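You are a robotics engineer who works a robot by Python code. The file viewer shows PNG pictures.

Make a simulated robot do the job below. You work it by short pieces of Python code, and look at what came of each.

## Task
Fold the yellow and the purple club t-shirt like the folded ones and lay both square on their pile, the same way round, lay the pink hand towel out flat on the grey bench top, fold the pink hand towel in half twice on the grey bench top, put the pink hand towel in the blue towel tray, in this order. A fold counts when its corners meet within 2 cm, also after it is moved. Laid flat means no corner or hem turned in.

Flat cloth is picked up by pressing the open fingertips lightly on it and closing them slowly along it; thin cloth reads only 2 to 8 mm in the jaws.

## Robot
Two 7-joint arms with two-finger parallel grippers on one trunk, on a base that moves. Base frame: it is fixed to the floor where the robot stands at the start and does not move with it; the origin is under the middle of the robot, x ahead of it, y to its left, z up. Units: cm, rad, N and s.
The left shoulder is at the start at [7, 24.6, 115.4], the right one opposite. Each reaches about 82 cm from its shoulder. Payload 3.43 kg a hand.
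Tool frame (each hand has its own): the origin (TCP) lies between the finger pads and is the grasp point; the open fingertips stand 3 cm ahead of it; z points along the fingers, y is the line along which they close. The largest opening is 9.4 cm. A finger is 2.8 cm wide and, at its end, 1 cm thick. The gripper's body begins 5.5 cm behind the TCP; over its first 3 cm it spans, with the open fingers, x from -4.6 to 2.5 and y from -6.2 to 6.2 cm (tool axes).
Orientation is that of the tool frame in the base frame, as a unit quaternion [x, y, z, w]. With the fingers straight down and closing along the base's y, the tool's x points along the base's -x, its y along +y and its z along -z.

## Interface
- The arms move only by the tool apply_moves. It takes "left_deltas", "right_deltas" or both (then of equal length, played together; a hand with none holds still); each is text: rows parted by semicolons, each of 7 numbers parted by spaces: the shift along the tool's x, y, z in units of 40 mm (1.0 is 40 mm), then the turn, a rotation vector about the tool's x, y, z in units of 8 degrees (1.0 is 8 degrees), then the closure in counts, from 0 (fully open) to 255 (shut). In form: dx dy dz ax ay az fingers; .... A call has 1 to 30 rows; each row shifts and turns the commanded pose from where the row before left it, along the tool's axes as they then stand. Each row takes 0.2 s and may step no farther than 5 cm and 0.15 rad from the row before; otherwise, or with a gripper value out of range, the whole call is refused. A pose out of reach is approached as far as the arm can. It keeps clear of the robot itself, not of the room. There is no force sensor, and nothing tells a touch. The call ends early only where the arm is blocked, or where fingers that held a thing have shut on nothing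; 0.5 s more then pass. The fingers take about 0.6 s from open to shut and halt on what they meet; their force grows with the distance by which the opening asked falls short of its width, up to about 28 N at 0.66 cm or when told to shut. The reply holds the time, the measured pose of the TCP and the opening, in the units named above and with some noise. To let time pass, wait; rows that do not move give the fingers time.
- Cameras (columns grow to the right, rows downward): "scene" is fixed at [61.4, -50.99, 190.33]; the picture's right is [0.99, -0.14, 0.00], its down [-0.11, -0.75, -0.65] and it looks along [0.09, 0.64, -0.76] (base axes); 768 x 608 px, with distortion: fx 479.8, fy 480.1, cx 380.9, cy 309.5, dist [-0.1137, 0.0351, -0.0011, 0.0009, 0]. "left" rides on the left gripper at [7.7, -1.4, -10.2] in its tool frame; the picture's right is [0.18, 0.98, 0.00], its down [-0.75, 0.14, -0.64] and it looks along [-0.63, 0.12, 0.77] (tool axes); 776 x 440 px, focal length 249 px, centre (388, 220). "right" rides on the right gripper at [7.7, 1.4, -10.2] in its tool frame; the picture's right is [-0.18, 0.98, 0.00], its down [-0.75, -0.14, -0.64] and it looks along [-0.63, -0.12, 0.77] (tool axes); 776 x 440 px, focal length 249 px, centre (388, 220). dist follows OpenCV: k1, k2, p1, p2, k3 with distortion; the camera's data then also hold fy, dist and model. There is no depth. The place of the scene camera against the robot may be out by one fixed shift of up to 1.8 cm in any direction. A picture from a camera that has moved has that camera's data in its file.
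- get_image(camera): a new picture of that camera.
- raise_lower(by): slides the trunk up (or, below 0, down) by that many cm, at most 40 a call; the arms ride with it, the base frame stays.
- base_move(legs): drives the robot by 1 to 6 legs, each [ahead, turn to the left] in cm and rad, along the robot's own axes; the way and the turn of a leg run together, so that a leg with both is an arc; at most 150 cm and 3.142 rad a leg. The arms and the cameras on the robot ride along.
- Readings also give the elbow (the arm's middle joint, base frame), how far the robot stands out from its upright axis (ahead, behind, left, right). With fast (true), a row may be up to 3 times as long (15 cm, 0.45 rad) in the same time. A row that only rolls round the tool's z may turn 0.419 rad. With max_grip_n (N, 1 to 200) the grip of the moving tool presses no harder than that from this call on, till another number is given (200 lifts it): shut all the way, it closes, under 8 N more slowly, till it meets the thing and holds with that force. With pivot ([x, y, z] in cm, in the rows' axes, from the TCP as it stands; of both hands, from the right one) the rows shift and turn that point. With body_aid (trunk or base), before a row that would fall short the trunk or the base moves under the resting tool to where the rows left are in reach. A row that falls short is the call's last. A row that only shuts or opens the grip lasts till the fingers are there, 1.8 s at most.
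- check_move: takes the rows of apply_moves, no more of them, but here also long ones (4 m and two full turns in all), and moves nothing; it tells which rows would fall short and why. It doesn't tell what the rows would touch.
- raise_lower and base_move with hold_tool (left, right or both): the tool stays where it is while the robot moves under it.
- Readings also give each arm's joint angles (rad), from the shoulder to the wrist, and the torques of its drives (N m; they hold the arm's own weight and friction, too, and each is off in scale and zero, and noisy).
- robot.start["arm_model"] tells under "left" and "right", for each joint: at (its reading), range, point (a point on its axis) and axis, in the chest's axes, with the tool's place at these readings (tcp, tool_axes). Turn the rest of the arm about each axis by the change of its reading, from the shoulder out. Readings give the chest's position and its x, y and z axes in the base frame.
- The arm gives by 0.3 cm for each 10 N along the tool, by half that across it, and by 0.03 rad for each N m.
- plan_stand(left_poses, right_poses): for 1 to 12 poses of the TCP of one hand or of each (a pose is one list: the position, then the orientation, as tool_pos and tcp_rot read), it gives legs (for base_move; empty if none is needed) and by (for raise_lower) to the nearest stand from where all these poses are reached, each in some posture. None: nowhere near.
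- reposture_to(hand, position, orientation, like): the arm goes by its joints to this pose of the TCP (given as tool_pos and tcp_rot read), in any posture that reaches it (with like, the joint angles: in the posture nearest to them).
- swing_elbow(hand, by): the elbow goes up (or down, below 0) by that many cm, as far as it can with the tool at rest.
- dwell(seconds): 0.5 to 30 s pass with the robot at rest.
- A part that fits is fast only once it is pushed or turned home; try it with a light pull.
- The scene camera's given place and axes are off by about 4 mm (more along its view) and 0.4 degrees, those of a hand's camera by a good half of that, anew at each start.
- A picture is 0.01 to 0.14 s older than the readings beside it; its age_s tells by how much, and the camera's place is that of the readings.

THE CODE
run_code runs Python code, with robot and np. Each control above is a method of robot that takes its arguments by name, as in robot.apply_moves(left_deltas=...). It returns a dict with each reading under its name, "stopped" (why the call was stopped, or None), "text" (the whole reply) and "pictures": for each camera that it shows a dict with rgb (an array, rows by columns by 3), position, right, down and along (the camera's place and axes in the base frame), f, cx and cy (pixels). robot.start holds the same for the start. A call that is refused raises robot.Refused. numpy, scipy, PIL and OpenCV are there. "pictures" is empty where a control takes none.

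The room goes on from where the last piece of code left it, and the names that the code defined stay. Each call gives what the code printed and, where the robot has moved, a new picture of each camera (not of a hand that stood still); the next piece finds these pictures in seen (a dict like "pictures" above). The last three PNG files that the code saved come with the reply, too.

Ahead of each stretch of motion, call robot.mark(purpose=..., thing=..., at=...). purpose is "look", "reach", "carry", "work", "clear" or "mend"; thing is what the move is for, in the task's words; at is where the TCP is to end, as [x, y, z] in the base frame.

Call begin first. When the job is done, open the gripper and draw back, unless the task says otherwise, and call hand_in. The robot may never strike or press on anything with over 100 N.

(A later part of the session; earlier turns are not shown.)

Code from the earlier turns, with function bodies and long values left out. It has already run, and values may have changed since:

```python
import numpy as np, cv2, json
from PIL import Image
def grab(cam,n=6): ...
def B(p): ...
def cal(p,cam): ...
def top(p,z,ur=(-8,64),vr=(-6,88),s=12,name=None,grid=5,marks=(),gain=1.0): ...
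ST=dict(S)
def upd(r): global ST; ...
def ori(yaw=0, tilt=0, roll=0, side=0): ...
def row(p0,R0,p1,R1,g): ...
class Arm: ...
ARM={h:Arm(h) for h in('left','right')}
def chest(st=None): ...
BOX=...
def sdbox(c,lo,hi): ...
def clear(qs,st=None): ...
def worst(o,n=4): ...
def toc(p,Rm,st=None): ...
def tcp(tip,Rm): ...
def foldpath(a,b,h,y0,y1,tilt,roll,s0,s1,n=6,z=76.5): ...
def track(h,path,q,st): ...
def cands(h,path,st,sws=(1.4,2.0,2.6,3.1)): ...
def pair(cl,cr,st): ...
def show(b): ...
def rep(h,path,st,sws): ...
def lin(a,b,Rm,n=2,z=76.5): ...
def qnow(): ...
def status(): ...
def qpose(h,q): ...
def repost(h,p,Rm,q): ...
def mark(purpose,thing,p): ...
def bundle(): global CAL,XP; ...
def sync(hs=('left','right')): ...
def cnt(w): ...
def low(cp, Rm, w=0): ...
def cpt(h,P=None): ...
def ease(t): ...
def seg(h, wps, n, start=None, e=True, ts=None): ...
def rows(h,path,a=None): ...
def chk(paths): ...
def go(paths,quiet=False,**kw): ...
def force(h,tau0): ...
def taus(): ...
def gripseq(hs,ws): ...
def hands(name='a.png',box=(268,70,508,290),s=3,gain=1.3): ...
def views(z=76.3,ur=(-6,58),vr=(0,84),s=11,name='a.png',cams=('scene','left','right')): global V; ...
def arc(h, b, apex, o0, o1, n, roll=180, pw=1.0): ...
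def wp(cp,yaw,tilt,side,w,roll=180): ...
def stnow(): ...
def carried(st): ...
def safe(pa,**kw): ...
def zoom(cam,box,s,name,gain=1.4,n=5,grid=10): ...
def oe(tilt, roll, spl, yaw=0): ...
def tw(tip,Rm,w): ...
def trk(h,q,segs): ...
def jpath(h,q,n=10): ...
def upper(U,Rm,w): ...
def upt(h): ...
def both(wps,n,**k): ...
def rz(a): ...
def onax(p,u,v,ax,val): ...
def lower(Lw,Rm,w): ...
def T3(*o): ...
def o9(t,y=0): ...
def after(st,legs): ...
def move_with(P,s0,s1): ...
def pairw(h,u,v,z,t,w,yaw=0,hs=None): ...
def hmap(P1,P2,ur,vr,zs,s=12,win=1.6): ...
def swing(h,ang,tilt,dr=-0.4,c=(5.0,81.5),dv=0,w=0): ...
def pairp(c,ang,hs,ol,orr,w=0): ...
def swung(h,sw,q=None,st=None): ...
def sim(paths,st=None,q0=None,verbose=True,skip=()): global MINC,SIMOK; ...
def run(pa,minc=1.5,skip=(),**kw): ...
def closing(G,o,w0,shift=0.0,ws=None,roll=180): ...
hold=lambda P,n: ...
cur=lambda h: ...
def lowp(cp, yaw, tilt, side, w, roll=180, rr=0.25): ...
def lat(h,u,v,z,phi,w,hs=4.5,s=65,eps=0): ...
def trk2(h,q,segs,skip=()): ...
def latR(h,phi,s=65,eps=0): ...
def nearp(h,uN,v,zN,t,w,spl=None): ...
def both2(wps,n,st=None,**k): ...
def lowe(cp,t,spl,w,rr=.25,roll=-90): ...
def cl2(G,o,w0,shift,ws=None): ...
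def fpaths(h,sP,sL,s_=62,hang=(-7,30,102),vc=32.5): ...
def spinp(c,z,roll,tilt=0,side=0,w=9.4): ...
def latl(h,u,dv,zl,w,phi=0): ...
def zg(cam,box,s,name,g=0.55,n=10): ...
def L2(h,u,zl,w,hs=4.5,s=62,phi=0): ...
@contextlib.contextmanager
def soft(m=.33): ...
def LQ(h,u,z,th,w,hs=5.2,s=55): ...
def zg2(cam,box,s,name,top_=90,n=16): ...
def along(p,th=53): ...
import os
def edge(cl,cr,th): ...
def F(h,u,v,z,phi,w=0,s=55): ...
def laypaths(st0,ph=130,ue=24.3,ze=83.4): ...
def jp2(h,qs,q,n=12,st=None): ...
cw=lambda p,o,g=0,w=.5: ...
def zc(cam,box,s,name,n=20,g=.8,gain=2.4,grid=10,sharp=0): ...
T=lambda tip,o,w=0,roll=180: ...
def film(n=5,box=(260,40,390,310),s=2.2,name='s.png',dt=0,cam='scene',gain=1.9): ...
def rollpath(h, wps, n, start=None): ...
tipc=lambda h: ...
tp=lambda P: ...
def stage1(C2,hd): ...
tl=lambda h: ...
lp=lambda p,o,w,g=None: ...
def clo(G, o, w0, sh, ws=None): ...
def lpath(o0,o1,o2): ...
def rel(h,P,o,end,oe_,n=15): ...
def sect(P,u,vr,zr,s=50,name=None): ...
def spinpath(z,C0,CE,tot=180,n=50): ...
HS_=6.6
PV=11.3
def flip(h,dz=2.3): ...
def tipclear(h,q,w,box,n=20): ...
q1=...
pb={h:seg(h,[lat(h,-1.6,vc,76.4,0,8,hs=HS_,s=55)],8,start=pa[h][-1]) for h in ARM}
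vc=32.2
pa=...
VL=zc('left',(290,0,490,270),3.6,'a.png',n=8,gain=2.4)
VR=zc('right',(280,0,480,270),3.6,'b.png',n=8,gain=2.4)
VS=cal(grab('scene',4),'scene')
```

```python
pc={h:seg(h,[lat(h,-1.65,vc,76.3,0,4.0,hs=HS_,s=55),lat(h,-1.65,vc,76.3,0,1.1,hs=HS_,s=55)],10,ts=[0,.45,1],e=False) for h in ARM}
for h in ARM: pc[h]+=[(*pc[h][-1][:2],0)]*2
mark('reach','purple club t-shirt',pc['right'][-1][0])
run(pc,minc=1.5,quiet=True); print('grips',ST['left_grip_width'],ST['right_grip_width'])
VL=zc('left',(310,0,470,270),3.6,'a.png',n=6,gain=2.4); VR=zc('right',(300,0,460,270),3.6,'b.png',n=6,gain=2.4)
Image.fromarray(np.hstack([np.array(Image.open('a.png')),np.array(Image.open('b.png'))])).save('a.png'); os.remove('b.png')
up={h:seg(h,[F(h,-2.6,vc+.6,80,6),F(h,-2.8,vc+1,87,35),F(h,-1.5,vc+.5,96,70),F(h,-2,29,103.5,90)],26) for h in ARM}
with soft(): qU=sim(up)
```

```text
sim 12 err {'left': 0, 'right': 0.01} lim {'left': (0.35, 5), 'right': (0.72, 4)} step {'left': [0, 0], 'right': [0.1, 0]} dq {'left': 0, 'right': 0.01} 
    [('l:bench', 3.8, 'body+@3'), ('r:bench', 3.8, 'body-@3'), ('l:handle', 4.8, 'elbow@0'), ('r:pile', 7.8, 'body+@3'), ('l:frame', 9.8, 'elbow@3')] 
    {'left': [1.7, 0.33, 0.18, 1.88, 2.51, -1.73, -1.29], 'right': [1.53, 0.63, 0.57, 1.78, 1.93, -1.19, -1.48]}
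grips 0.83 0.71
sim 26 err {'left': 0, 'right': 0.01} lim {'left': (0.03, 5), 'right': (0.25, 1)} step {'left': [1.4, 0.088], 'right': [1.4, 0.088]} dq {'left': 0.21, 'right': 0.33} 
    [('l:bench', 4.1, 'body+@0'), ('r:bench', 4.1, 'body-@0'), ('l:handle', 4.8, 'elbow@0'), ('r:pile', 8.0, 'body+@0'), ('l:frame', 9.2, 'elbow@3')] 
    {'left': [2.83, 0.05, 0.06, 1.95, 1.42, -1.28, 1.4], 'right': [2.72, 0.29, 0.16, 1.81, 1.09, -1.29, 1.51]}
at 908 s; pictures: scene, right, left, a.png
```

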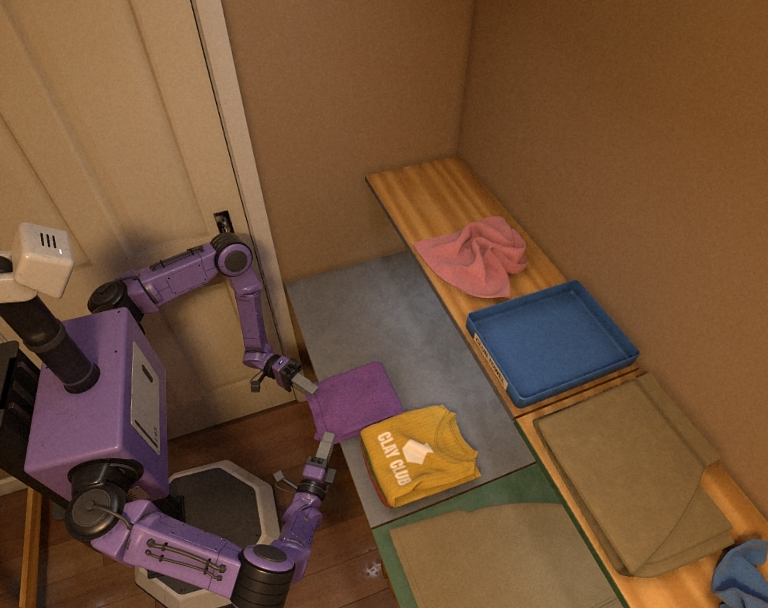

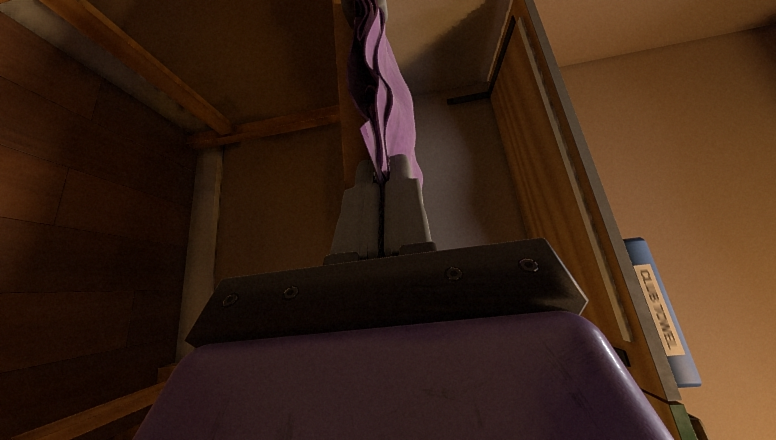

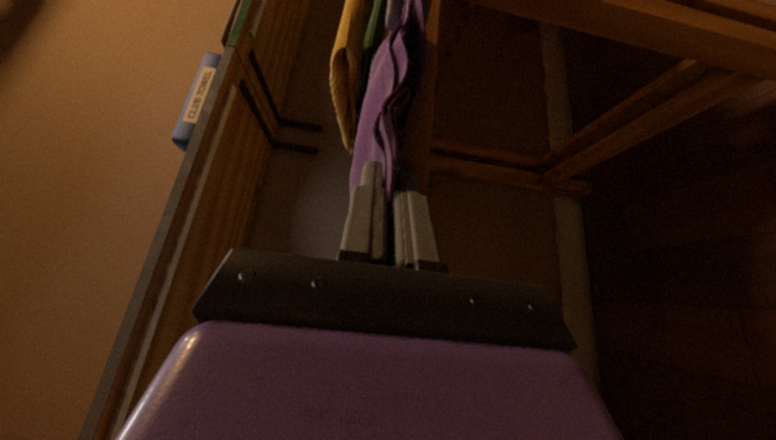

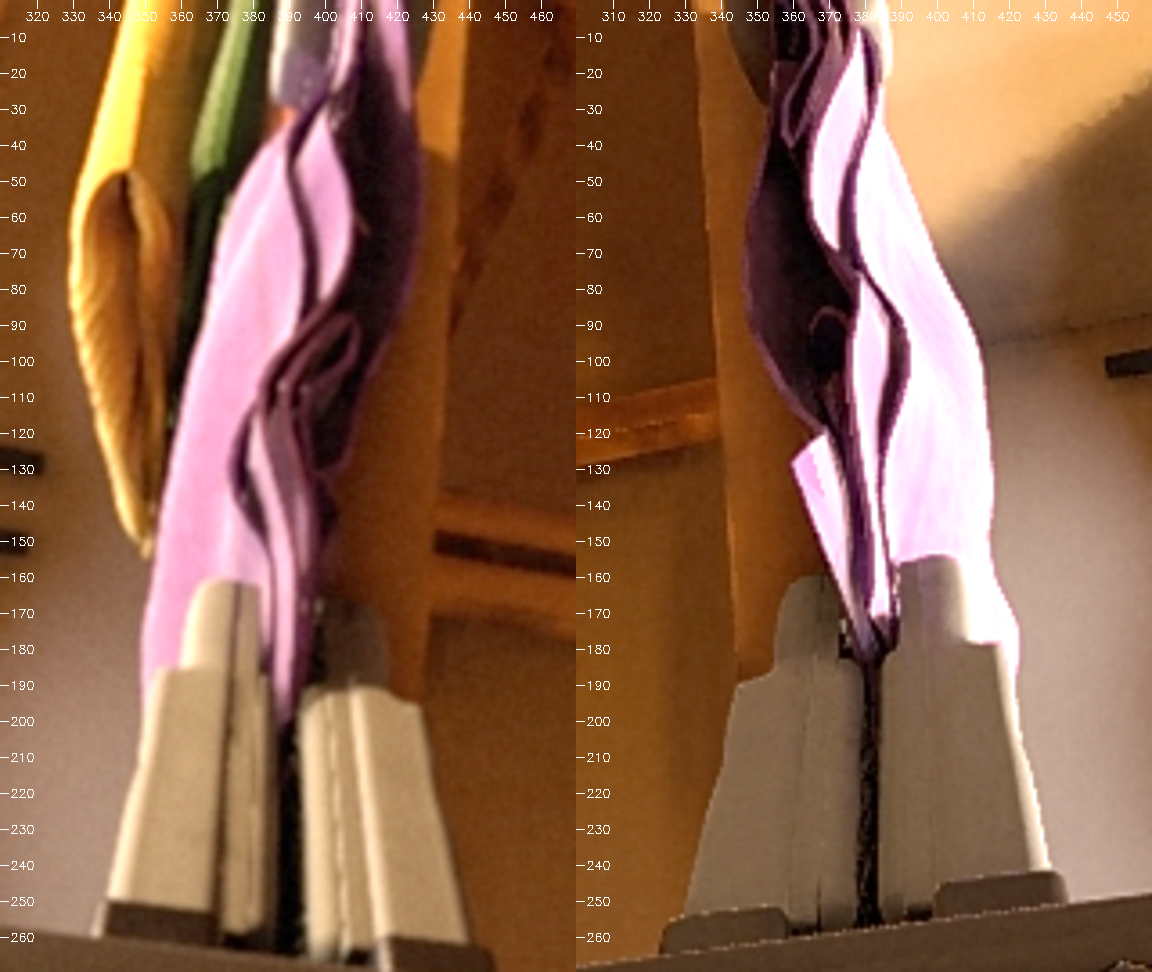

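```python
mark('carry','purple club t-shirt',[24,4.8,86])
run(up,minc=1.5)
VS=zoom('scene',(230,300,430,480),5,'a.png',1.5,4)
```

```text
sim 26 err {'left': 0, 'right': 0.01} lim {'left': (0.14, 1), 'right': (0.25, 1)} step {'left': [1.4, 0.088], 'right': [1.4, 0.088]} dq {'left': 0.21, 'right': 0.33} 
    [('l:bench', 4.1, 'body+@0'), ('r:bench', 4.1, 'body-@0'), ('l:handle', 4.8, 'elbow@0'), ('r:pile', 8.0, 'body+@0'), ('l:frame', 9.2, 'elbow@3')] 
    {'left': [2.83, 0.05, 0.06, 1.95, 1.42, -1.28, 1.4], 'right': [2.72, 0.29, 0.16, 1.81, 1.09, -1.29, 1.51]}
err {'left': ([0.08, -0.08, -0.03], 0.003), 'right': ([0.09, -0.12, -0.09], 0.006)}
t 913.5 stopped None chest [-49.8  33.4 108.4] -3.8
  left tip [ -1.93  35.52 103.47] z [-0.   -0.82 -0.57] grip 0.78 q [ 2.83  0.05  0.07  1.95  1.42 -1.27  1.4 ] sw 3.08 elb [-29.  58. 135.]
  right tip [ -1.91  22.29 103.42] z [-0.    0.82 -0.57] grip 0.7 q [ 2.71  0.3   0.17  1.81  1.08 -1.29  1.51] sw 2.79 elb [-31.  -1. 132.]
   [('l:handle', 17.1, 'sh'), ('l:chest', 17.6, 'elbow'), ('l:wall', 18.1, 'elbow'), ('arms', 19.5, 'f-/f+'), ('r:chest', 19.9, 'elbow')]
at 914 s; pictures: scene, right, left, a.png
```

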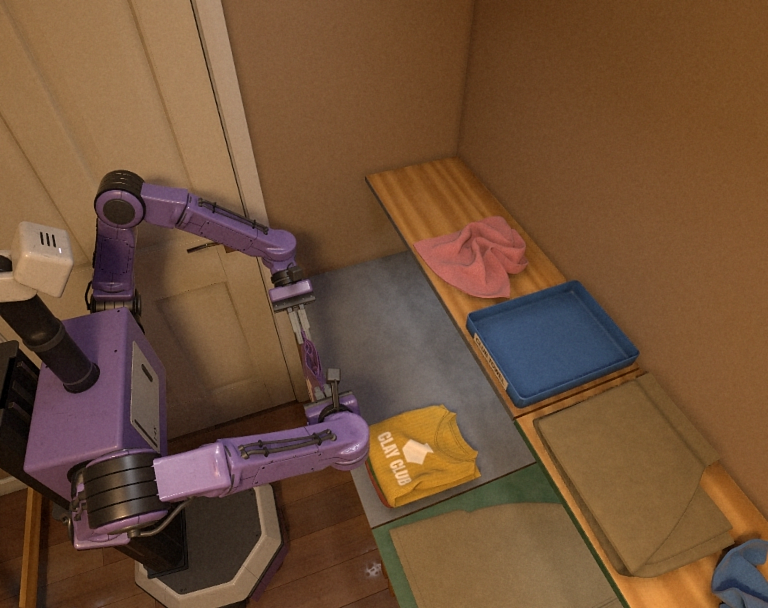

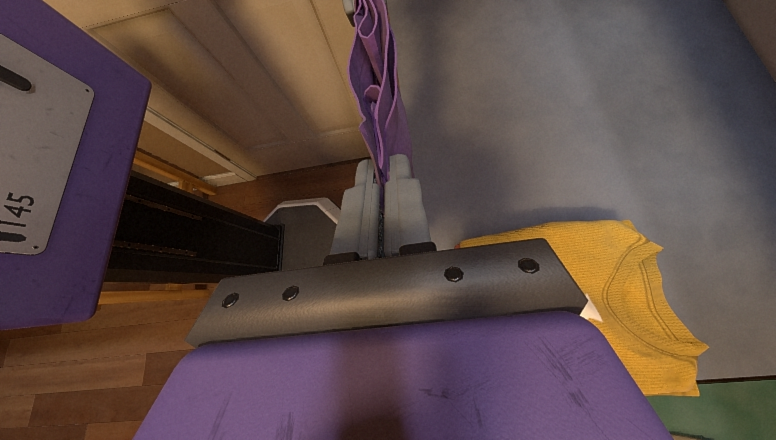

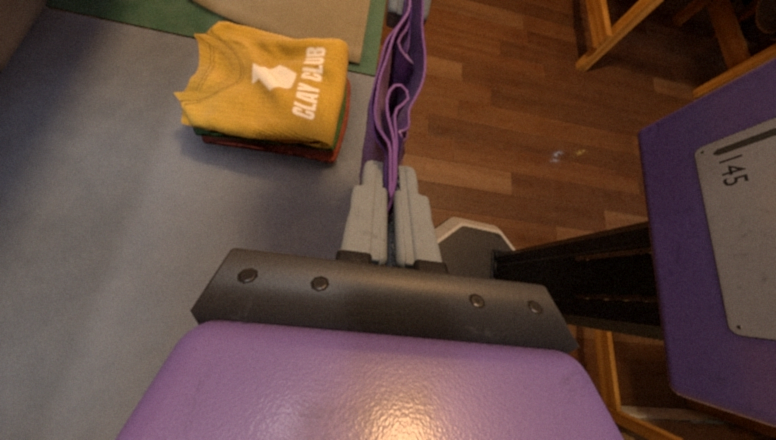

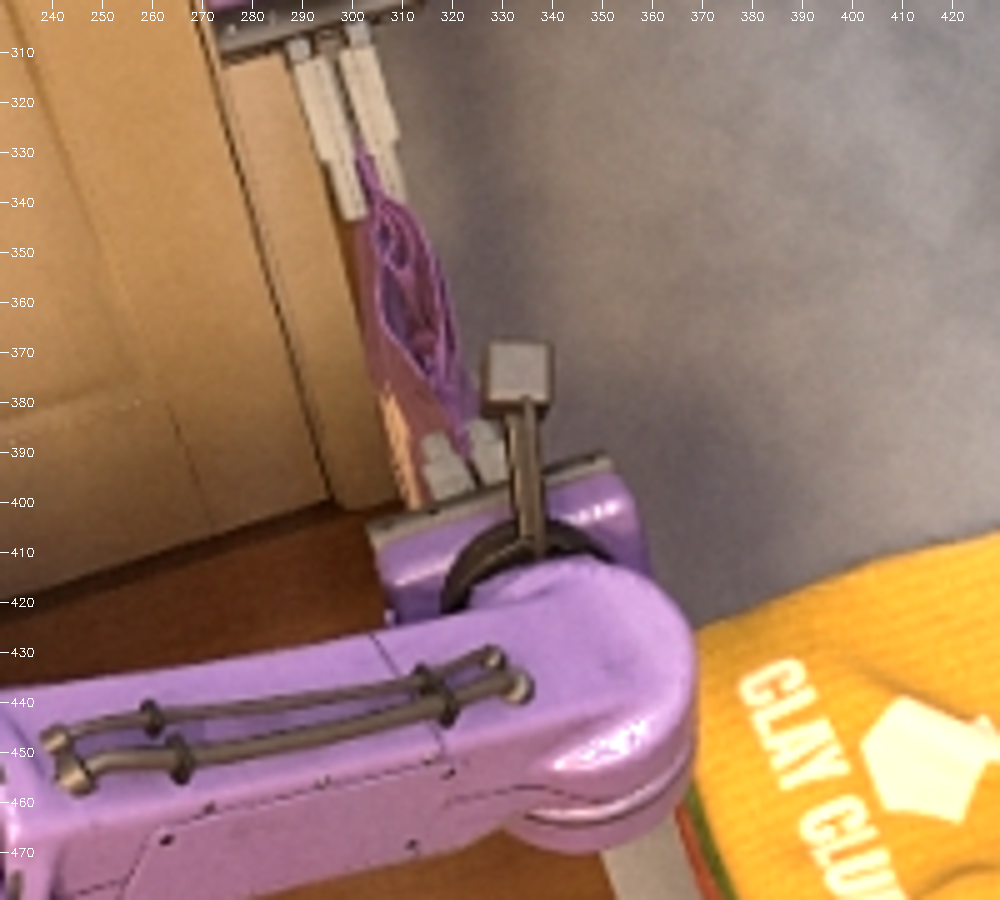

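```python
VL=zc('left',(165,10,365,175),5,'a.png',n=6,gain=1.6); VS=zc('scene',(350,395,495,515),7,'b.png',n=6,gain=1.4)
def laypaths(st0,ue=24.8,ze=85.5,ph=128):
    pb={h:seg(h,[F(h,12.8,PV,97.0,101),F(h,17.8,PV,91.7,104),F(h,21.3,PV,88.3,112),F(h,ue,PV,ze,ph)],17,start=st0[h]) for h in ARM}
    pc={h:seg(h,[lat(h,ue+.4,PV,ze,ph,2.6,hs=HS_,s=55),lat(h,ue+.3,PV,ze+.1,ph-3,2.8,hs=11.5,s=55),lat(h,19,PV,ze+1.5,ph-20,2.8,hs=14,s=55)],15,start=pb[h][-1],ts=[0,.25,.6,1]) for h in ARM}
    return pb,pc
PV=11.3
pa={h:seg(h,[F(h,1.5,18,105.3,90),F(h,4.9,PV,104.6,91),F(h,5.9,PV,102.9,94),F(h,8.3,PV,101.0,99)],17) for h in ARM}
sP=stnow(); q1=sim(pa)
pb,pc=laypaths({h:pa[h][-1] for h in ARM})
for tn in(.08,.12):
    qs=q1
    for t in np.linspace(0,1,8)[1:]: sL=after(sP,[[20.3*t,tn*t]]); qs=sim({h:[pa[h][-1]] for h in ARM},sL,qs,verbose=t==1)
    q2=sim(pb,sL,qs); q3=sim(pc,sL,q2)
```

```text
sim 17 err {'left': 0.01, 'right': 0.01} lim {'left': (0.14, 1), 'right': (0.25, 1)} step {'left': [2.5, 0.033], 'right': [2.5, 0.033]} dq {'left': 0.09, 'right': 0.1} 
    [('l:shelf', 13.6, 'wrist@16'), ('r:shelf', 13.6, 'wrist@16'), ('l:chest', 14.0, 'elbow@11'), ('l:towel', 14.2, 'wrist@16'), ('l:tray', 15.4, 'body-@16')] 
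    {'left': [2.29, -0.24, 0.23, 1.12, 1.42, -1.29, 1.91], 'right': [2.14, 0.45, 0.2, 0.87, 1.16, -2.04, 2.03]}
sim 1 err {'left': 0, 'right': 0} lim {'left': (0.13, 1), 'right': (0.0, 1)} step {'left': [0, 0], 'right': [0, 0]} dq {'left': 0.09, 'right': 0.19} 
    [('l:handle', 11.5, 'sh@0'), ('l:shelf', 13.6, 'wrist@0'), ('r:shelf', 13.6, 'wrist@0'), ('l:towel', 14.2, 'wrist@0'), ('l:chest', 14.5, 'elbow@0')] 
    {'left': [2.84, -0.21, 0.55, 1.96, 1.64, -1.01, 1.5], 'right': [2.96, 0.39, -0.49, 1.98, 1.05, -1.74, 1.48]}
sim 17 err {'left': 0, 'right': 0.01} lim {'left': (0.08, 2), 'right': (0.03, 1)} step {'left': [2.2, 0.062], 'right': [2.2, 0.062]} dq {'left': 0.11, 'right': 0.12} 
    [('l:shelf', 2.4, 'wrist@9'), ('r:shelf', 2.4, 'wrist@9'), ('l:towel', 4.1, 'wrist@9'), ('r:pile', 4.5, 'body+@16'), ('l:pile', 4.5, 'body-@16')] 
    {'left': [1.72, -0.31, 0.24, 0.67, 1.41, -1.57, 2.34], 'right': [1.76, 0.48, 0.17, 0.75, 1.33, -2.29, 2.35]}
sim 15 err {'left': 0, 'right': 0.01} lim {'left': (0.09, 2), 'right': (0.38, 6)} step {'left': [1.6, 0.062], 'right': [1.6, 0.062]} dq {'left': 0.14, 'right': 0.2} 
    [('l:shelf', 2.7, 'fa2@8'), ('r:shelf', 3.9, 'fa2@4'), ('l:towel', 4.4, 'fa2@8'), ('r:pile', 4.5, 'body+@0'), ('l:pile', 4.5, 'body-@0')] 
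    {'left': [2.23, -0.2, 0.24, 1.55, 1.52, -1.21, 1.51], 'right': [2.18, 0.64, -0.15, 1.23, 1.08, -1.92, 1.65]}
sim 1 err {'left': 0, 'right': 0} lim {'left': (0.15, 1), 'right': (0.01, 1)} step {'left': [0, 0], 'right': [0, 0]} dq {'left': 0.08, 'right': 0.2} 
    [('l:handle', 10.9, 'sh@0'), ('l:shelf', 13.6, 'wrist@0'), ('r:shelf', 13.6, 'wrist@0'), ('l:chest', 14.1, 'elbow@0'), ('l:towel', 14.2, 'wrist@0')] 
    {'left': [2.82, -0.25, 0.59, 1.91, 1.63, -1.01, 1.52], 'right': [2.96, 0.34, -0.59, 2.0, 1.11, -1.8, 1.43]}
sim 17 err {'left': 0, 'right': 0.01} lim {'left': (0.03, 2), 'right': (0.03, 1)} step {'left': [2.2, 0.062], 'right': [2.2, 0.062]} dq {'left': 0.12, 'right': 0.12} 
    [('l:shelf', 2.4, 'wrist@9'), ('r:shelf', 2.4, 'wrist@9'), ('l:towel', 4.1, 'wrist@9'), ('r:pile', 4.5, 'body+@16'), ('l:pile', 4.5, 'body-@16')] 
    {'left': [1.62, -0.37, 0.23, 0.48, 1.39, -1.63, 2.44], 'right': [1.81, 0.52, 0.08, 0.82, 1.35, -2.27, 2.29]}
sim 15 err {'left': 0, 'right': 0.01} lim {'left': (0.02, 2), 'right': (0.42, 6)} step {'left': [1.6, 0.062], 'right': [1.6, 0.062]} dq {'left': 0.15, 'right': 0.17} 
    [('l:shelf', 3.2, 'fa3@10'), ('r:shelf', 3.4, 'fa2@4'), ('r:pile', 4.5, 'body+@0'), ('l:pile', 4.5, 'body-@0'), ('l:towel', 4.9, 'fa3@10')] 
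    {'left': [2.21, -0.24, 0.26, 1.49, 1.51, -1.22, 1.54], 'right': [2.21, 0.65, -0.25, 1.26, 1.12, -1.94, 1.61]}
at 914 s; pictures: a.png, b.png
```

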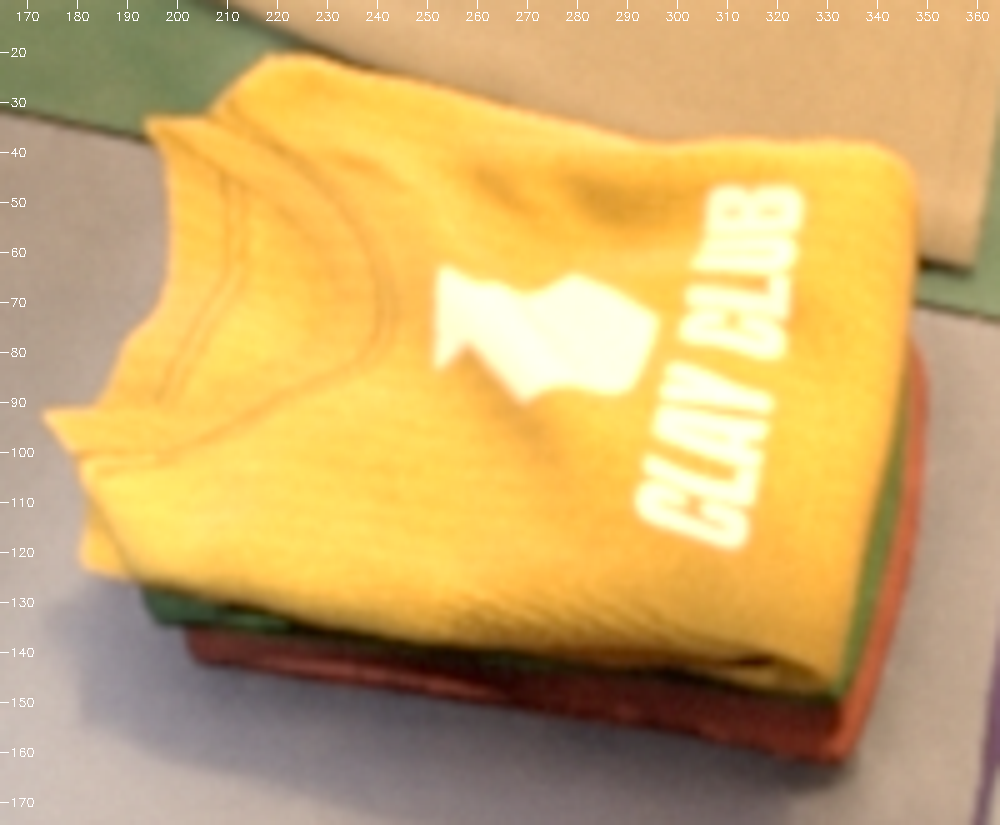

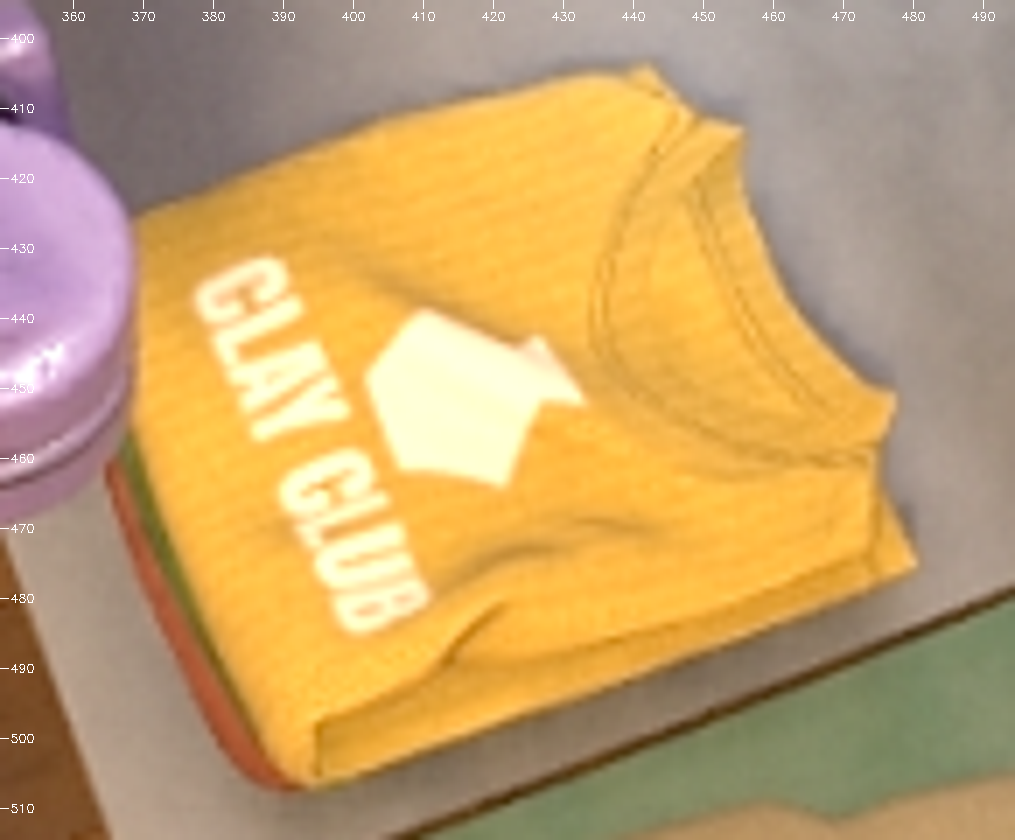

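```python
for nm,a,b in(('C',(302,115),(383,435.5)),('B',(316,50),(404,481)),('jar bottom L',(289,88),(402,449)),('jar bottom R',(296,74),(407,461.5)),('jar L',(269,90),(410,438.5)),('jar R',(279,64),(421.5,464)),('neck jar L',(252,83),(426.5,442.5)),('neck jar R',(253,63),(433,452.5)),('neck L',(173,92),(455.5,412.5)),('neck R',(193.5,33.5),(477,450.5)),('hem L',(181,123),(442,403.5)),('collar',(243,72),(435,441))):
    print(nm,T3((VL,*a),(VS,*b)))
```

```text
C (array([ 9.8, 17.4, 83.1]), [0.16, 0.16])
B (array([10. ,  5. , 83.6]), [0.02, 0.02])
jar bottom L (array([12.8, 12.7, 82.7]), [0.15, 0.15])
jar bottom R (array([12.6,  9.5, 82.4]), [0.02, 0.02])
jar L (array([15.4, 14.2, 83.3]), [0.08, 0.08])
jar R (array([15.6,  7.8, 82. ]), [0.05, 0.05])
neck jar L (array([18.9, 12.4, 81.9]), [0.01, 0.01])
neck jar R (array([19.2,  9.3, 82.6]), [0.06, 0.06])
neck L (array([28.9, 16.9, 82.2]), [0.01, 0.01])
neck R (array([29.1,  5.9, 82.6]), [0.03, 0.03])
hem L (array([27.2, 21.1, 81. ]), [0.01, 0.01])
collar (array([20.4, 11.5, 82.9]), [0.29, 0.29])
at 914 s; pictures: none, as the robot has not moved
```

```python
BOX_pile_old=BOX['pile']; print(BOX['pile'])
def laypaths(st0,ue=24.9,ze=86.0,ph=127):
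    pb={h:seg(h,[F(h,13,PV,97.6,99),F(h,18,PV,92.3,100),F(h,21.4,PV,88.8,108),F(h,ue,PV,ze,ph)],17,start=st0[h]) for h in ARM}
    pc={h:seg(h,[lat(h,ue+.4,PV,ze,ph,2.6,hs=HS_,s=55),lat(h,ue+.3,PV,ze+.1,ph-3,2.8,hs=11.5,s=55),lat(h,19,PV,ze+1.5,ph-22,2.8,hs=14,s=55)],15,start=pb[h][-1],ts=[0,.25,.6,1]) for h in ARM}
    return pb,pc
pa={h:seg(h,[F(h,1.5,18,105.6,90),F(h,5.1,PV,105.0,91),F(h,6.1,PV,103.2,94),F(h,8.6,PV,101.3,98)],17) for h in ARM}
pb,pc=laypaths({h:pa[h][-1] for h in ARM})
if run(pa,quiet=True):
    r=upd(robot.base_move(legs=[[20.3,.08]],hold_tool='both')); print(r['stopped']); upd(robot.dwell(seconds=0.5)); status(); sync()
    VS=zoom('scene',(300,330,500,520),5,'a.png',1.4,4)
    pb,pc=laypaths({h:cur(h) for h in ARM}); q2=sim(pb); q3=sim(pc,None,q2)
```

```text
([4, 0.5, 70], [29.5, 22, 82.5])
sim 17 err {'left': 0.01, 'right': 0.01} lim {'left': (0.14, 1), 'right': (0.25, 1)} step {'left': [2.5, 0.032], 'right': [2.5, 0.032]} dq {'left': 0.09, 'right': 0.1} 
    [('r:shelf', 13.4, 'body+@16'), ('l:shelf', 13.4, 'body-@16'), ('l:chest', 14.0, 'elbow@11'), ('l:towel', 14.1, 'wrist@16'), ('l:tray', 15.1, 'body-@16')] 
    {'left': [2.29, -0.24, 0.23, 1.12, 1.42, -1.29, 1.9], 'right': [2.14, 0.45, 0.21, 0.86, 1.16, -2.04, 2.02]}
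None
t 923.3 stopped None chest [-29.5  32.8 108.4] 0.8
  left tip [  8.68  17.83 101.35] z [-0.08 -0.82 -0.56] grip 0.78 q [ 2.81 -0.16  0.58  1.95  1.57 -0.94  1.48] sw -3.02 elb [-11.  51. 134.]
  right tip [  8.76   4.73 101.14] z [-0.08  0.82 -0.56] grip 0.7 q [ 2.96  0.4  -0.48  1.97  1.05 -1.74  1.47] sw 2.71 elb [-15.  -4. 134.]
   [('l:handle', 11.5, 'sh'), ('r:shelf', 13.2, 'body+'), ('l:shelf', 13.3, 'body-'), ('l:towel', 14.1, 'wrist'), ('l:chest', 14.8, 'elbow')]
sim 17 err {'left': 0, 'right': 0.01} lim {'left': (0.1, 2), 'right': (0.04, 1)} step {'left': [2.3, 0.072], 'right': [2.2, 0.072]} dq {'left': 0.12, 'right': 0.12} 
    [('l:shelf', 2.2, 'wrist@9'), ('r:shelf', 2.2, 'wrist@9'), ('l:towel', 3.9, 'wrist@9'), ('r:pile', 4.9, 'body+@16'), ('l:pile', 5.0, 'body-@16')] 
    {'left': [1.74, -0.3, 0.28, 0.7, 1.36, -1.54, 2.32], 'right': [1.79, 0.49, 0.16, 0.77, 1.31, -2.26, 2.32]}
sim 15 err {'left': 0, 'right': 0.01} lim {'left': (0.1, 2), 'right': (0.42, 6)} step {'left': [1.6, 0.069], 'right': [1.6, 0.069]} dq {'left': 0.14, 'right': 0.2} 
    [('l:shelf', 2.4, 'fa2@8'), ('r:shelf', 3.4, 'fa2@4'), ('l:towel', 4.0, 'fa2@8'), ('r:pile', 4.9, 'body+@0'), ('l:pile', 5.0, 'body-@0')] 
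    {'left': [2.25, -0.15, 0.28, 1.59, 1.46, -1.13, 1.44], 'right': [2.22, 0.64, -0.17, 1.27, 1.06, -1.88, 1.58]}
at 923 s; pictures: scene, right, left, a.png
```

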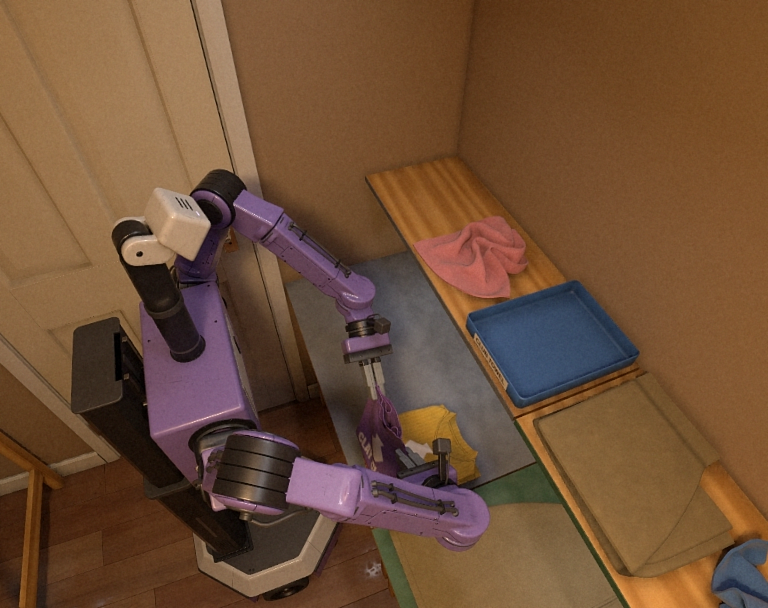

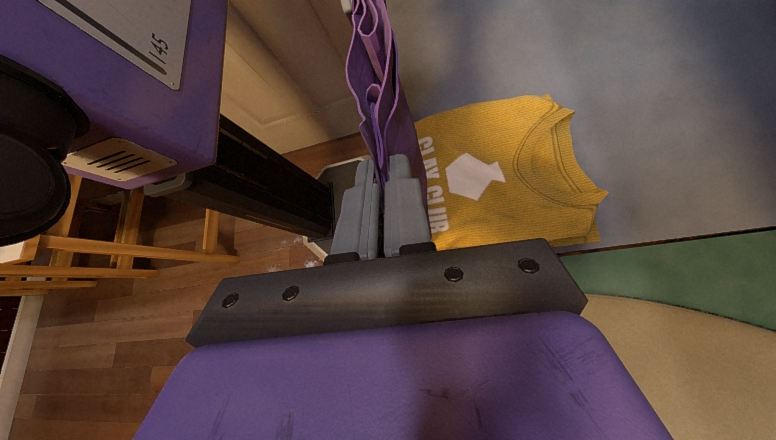

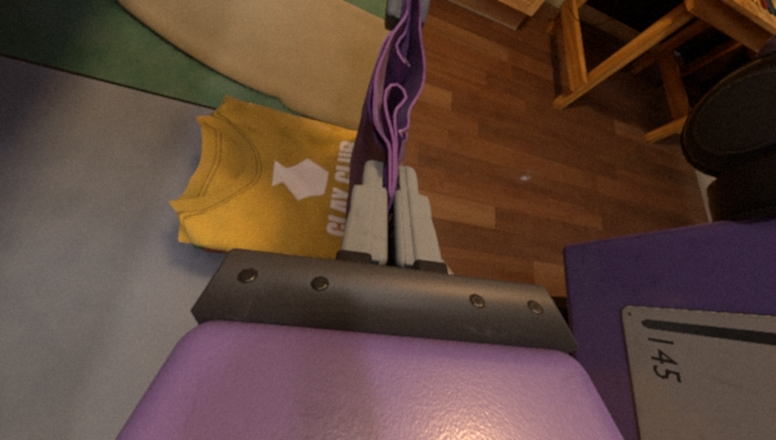

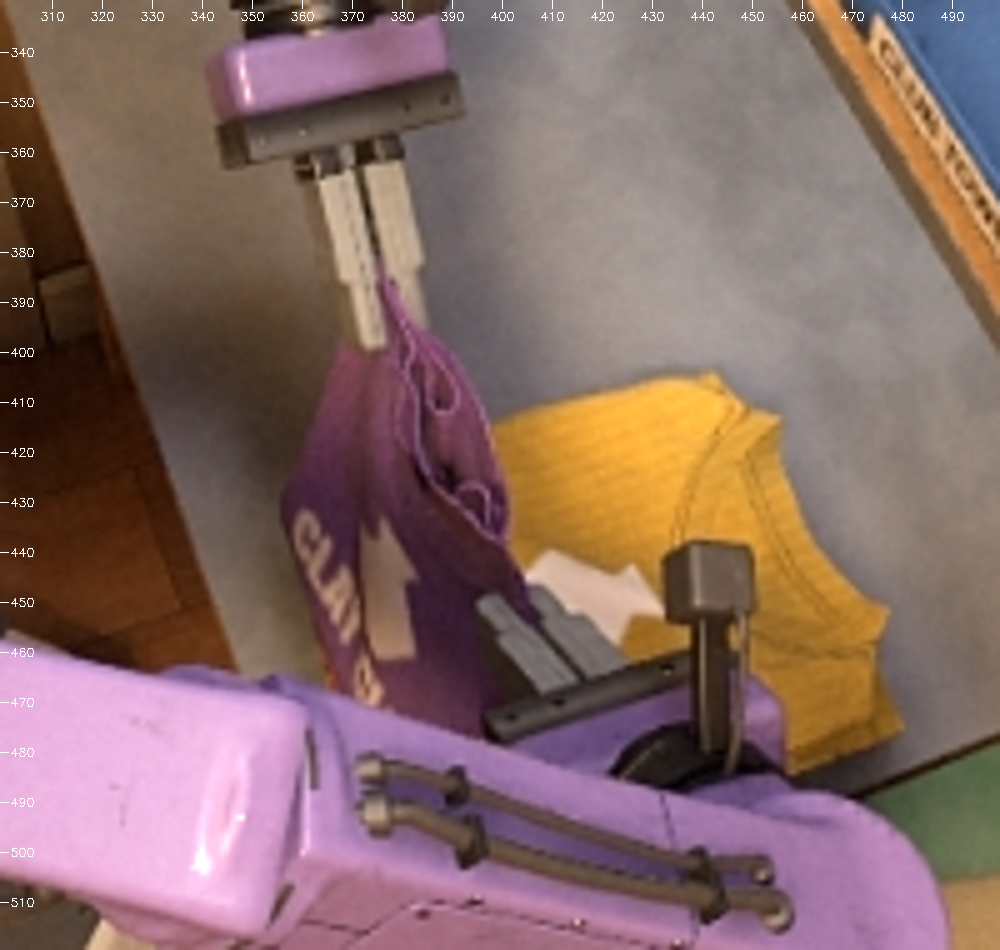

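```python
run(pb,minc=1.5)
VS=zoom('scene',(340,380,500,530),6,'a.png',1.5,6); top(VS,84.5,(-2,34),(-4,26),26,'b.png',gain=1.4)
```

```text
sim 17 err {'left': 0, 'right': 0.01} lim {'left': (0.1, 2), 'right': (0.04, 1)} step {'left': [2.3, 0.072], 'right': [2.2, 0.072]} dq {'left': 0.12, 'right': 0.12} 
    [('l:shelf', 2.2, 'wrist@9'), ('r:shelf', 2.2, 'wrist@9'), ('l:towel', 3.9, 'wrist@9'), ('r:pile', 4.9, 'body+@16'), ('l:pile', 5.0, 'body-@16')] 
    {'left': [1.74, -0.3, 0.28, 0.7, 1.36, -1.54, 2.32], 'right': [1.79, 0.49, 0.16, 0.77, 1.31, -2.26, 2.32]}
err {'left': ([-0.01, 0.01, -0.04], 0.003), 'right': ([-0.04, 0.07, 0.01], 0.005)}
t 927.8 stopped None chest [-29.5  32.8 108.4] 0.8
  left tip [24.89 17.91 85.96] z [-0.35 -0.82 -0.46] grip 0.77 q [ 1.72 -0.25  0.4   0.7   1.21 -1.5   2.33] sw 2.88 elb [  5.  50. 110.]
  right tip [24.87  4.78 86.01] z [-0.34  0.82 -0.46] grip 0.7 q [ 1.8   0.48  0.14  0.79  1.32 -2.25  2.3 ] sw 2.79 elb [  4.  -4. 112.]
   [('l:shelf', 3.4, 'fa2'), ('r:shelf', 3.5, 'fa2'), ('r:pile', 4.8, 'body+'), ('l:pile', 4.9, 'body-'), ('l:towel', 5.2, 'fa2')]
at 929 s; pictures: scene, right, left, a.png, b.png
```

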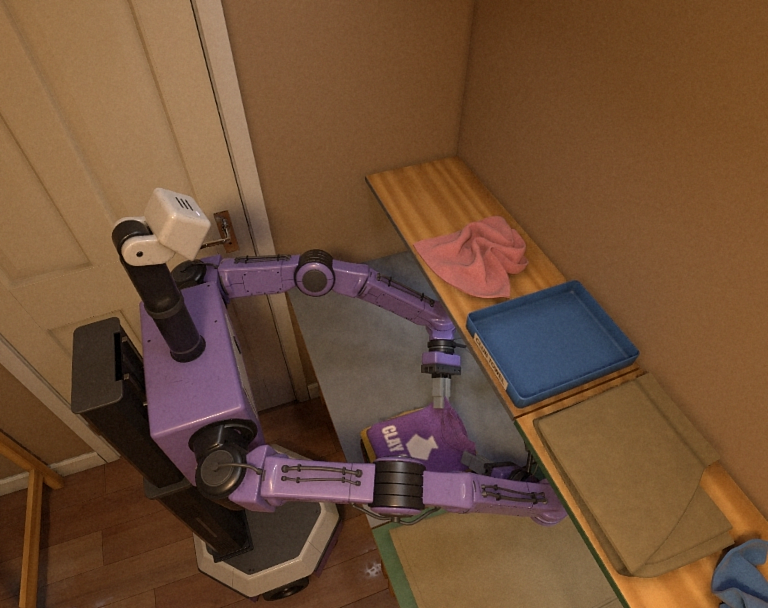

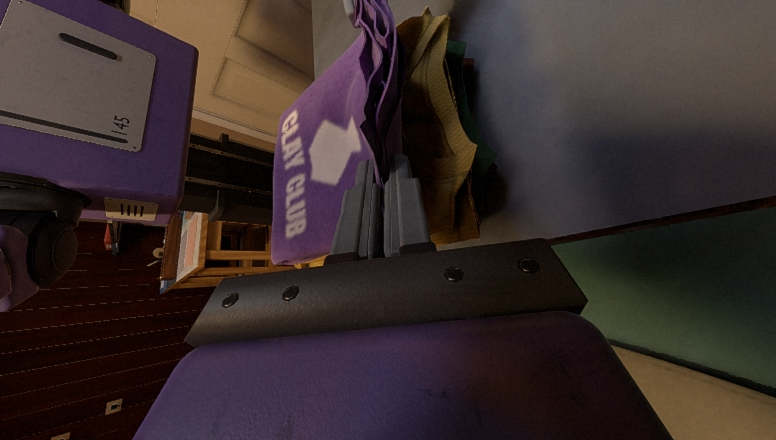

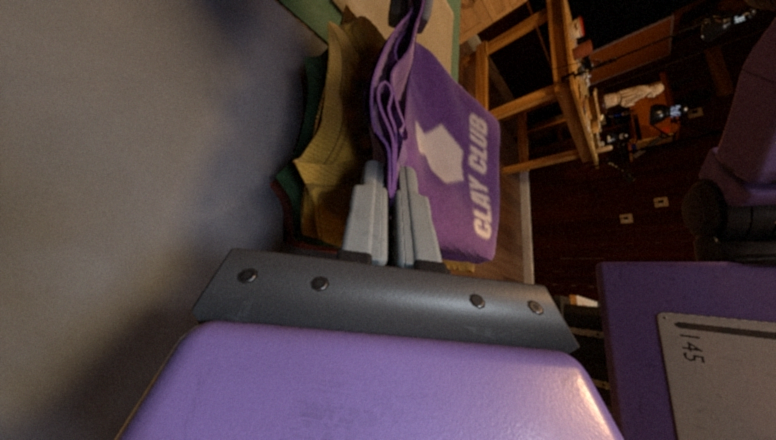

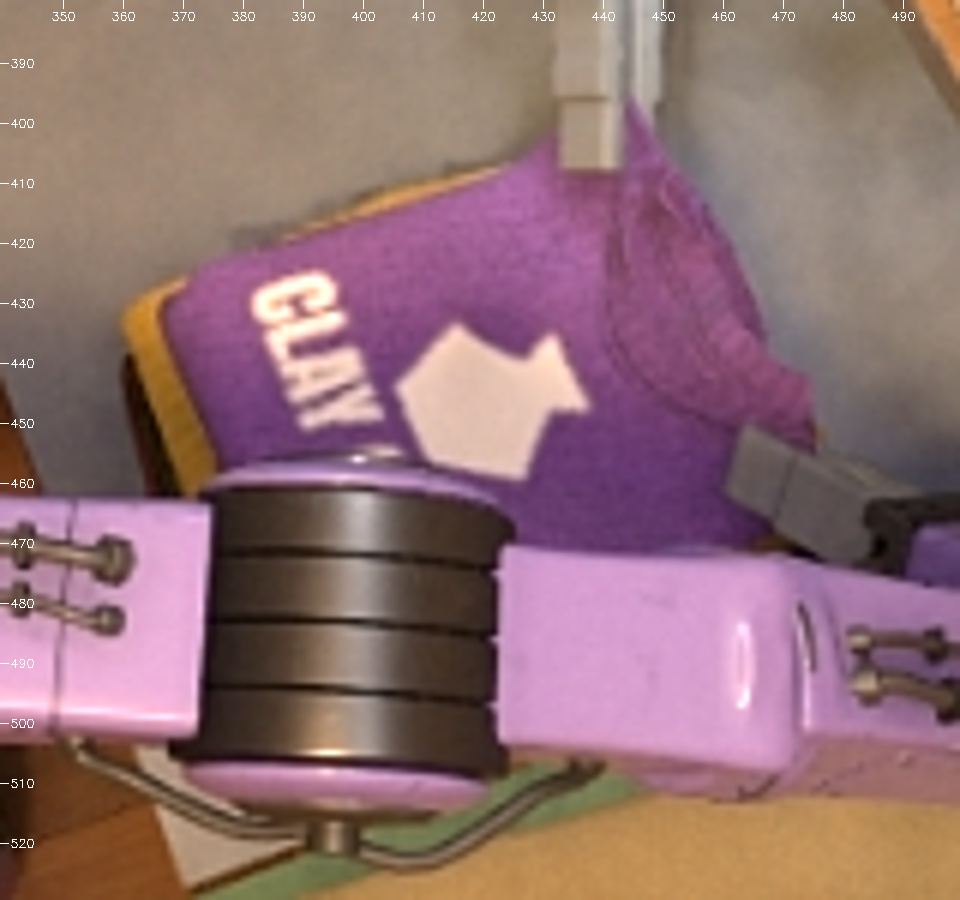

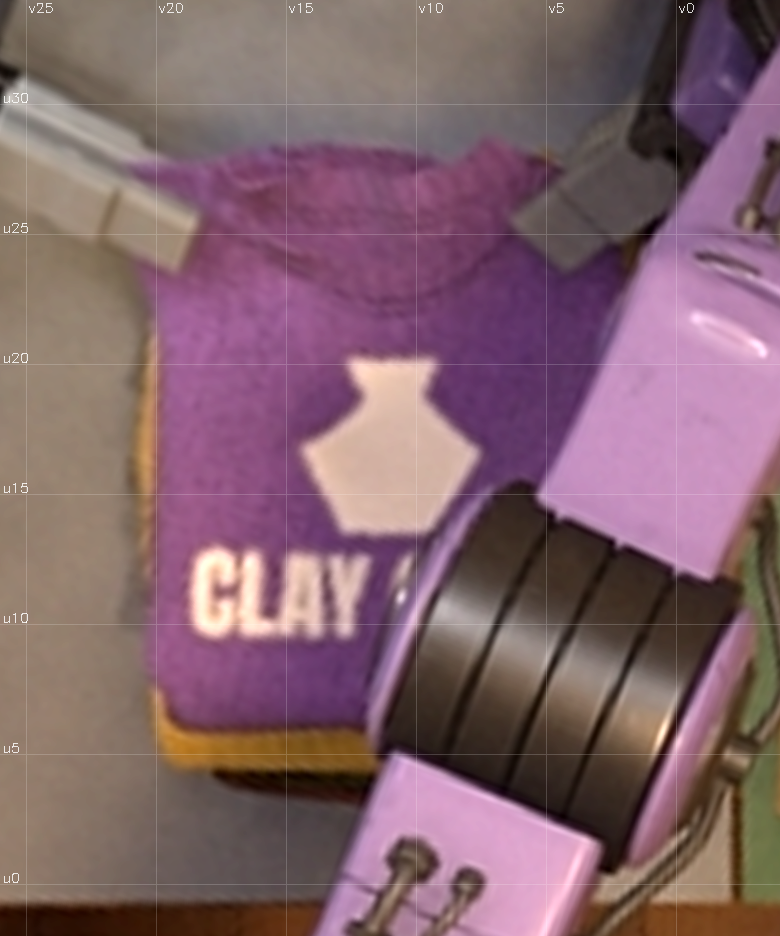

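```python
ph=130; ze=85.5
pc={h:seg(h,[F(h,24.5,PV,ze,ph)],3)for h in ARM}
pc={h:pc[h]+seg(h,[lat(h,24.9,PV,ze,ph,2.6,hs=HS_,s=55),lat(h,24.8,PV,ze+.1,ph-4,2.8,hs=11.5,s=55),lat(h,19,PV,ze+2,ph-24,2.8,hs=14,s=55)],15,start=pc[h][-1],ts=[0,.25,.6,1]) for h in ARM}
mark('clear','purple club t-shirt',pc['right'][-1][0])
run(pc,minc=1.5)
VS=zoom('scene',(340,380,500,530),6,'a.png',1.5,6); top(VS,84.5,(-2,34),(-4,26),26,'b.png',gain=1.4)
```

```text
sim 18 err {'left': 0, 'right': 0.01} lim {'left': (0.14, 2), 'right': (0.37, 6)} step {'left': [1.6, 0.073], 'right': [1.6, 0.073]} dq {'left': 0.14, 'right': 0.21} 
    [('l:shelf', 2.8, 'fa2@11'), ('r:shelf', 3.6, 'fa2@0'), ('r:pile', 4.3, 'body+@2'), ('l:pile', 4.4, 'body-@2'), ('l:towel', 4.5, 'fa2@12')] 
    {'left': [2.2, -0.03, 0.39, 1.58, 1.25, -1.03, 1.5], 'right': [2.21, 0.63, -0.18, 1.26, 1.08, -1.9, 1.6]}
err {'left': ([-0.01, -0.03, -0.03], 0.006), 'right': ([0.02, 0.16, -0.03], 0.005)}
t 933.4 stopped None chest [-29.5  32.8 108.4] 0.8
  left tip [18.98 25.28 87.45] z [-0.16 -0.82 -0.56] grip 2.91 q [ 2.2  -0.04  0.39  1.58  1.25 -1.03  1.5 ] sw 2.94 elb [  2.  56. 123.]
  right tip [19.02 -2.55 87.45] z [-0.16  0.82 -0.56] grip 2.91 q [ 2.21  0.62 -0.19  1.27  1.1  -1.89  1.59] sw 2.79 elb [ -2.  -9. 120.]
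   [('l:shelf', 4.8, 'wrist'), ('r:shelf', 4.8, 'wrist'), ('l:towel', 6.5, 'wrist'), ('l:tray', 11.2, 'cam'), ('l:handle', 11.5, 'sh')]
at 933 s; pictures: scene, right, left, a.png, b.png
```

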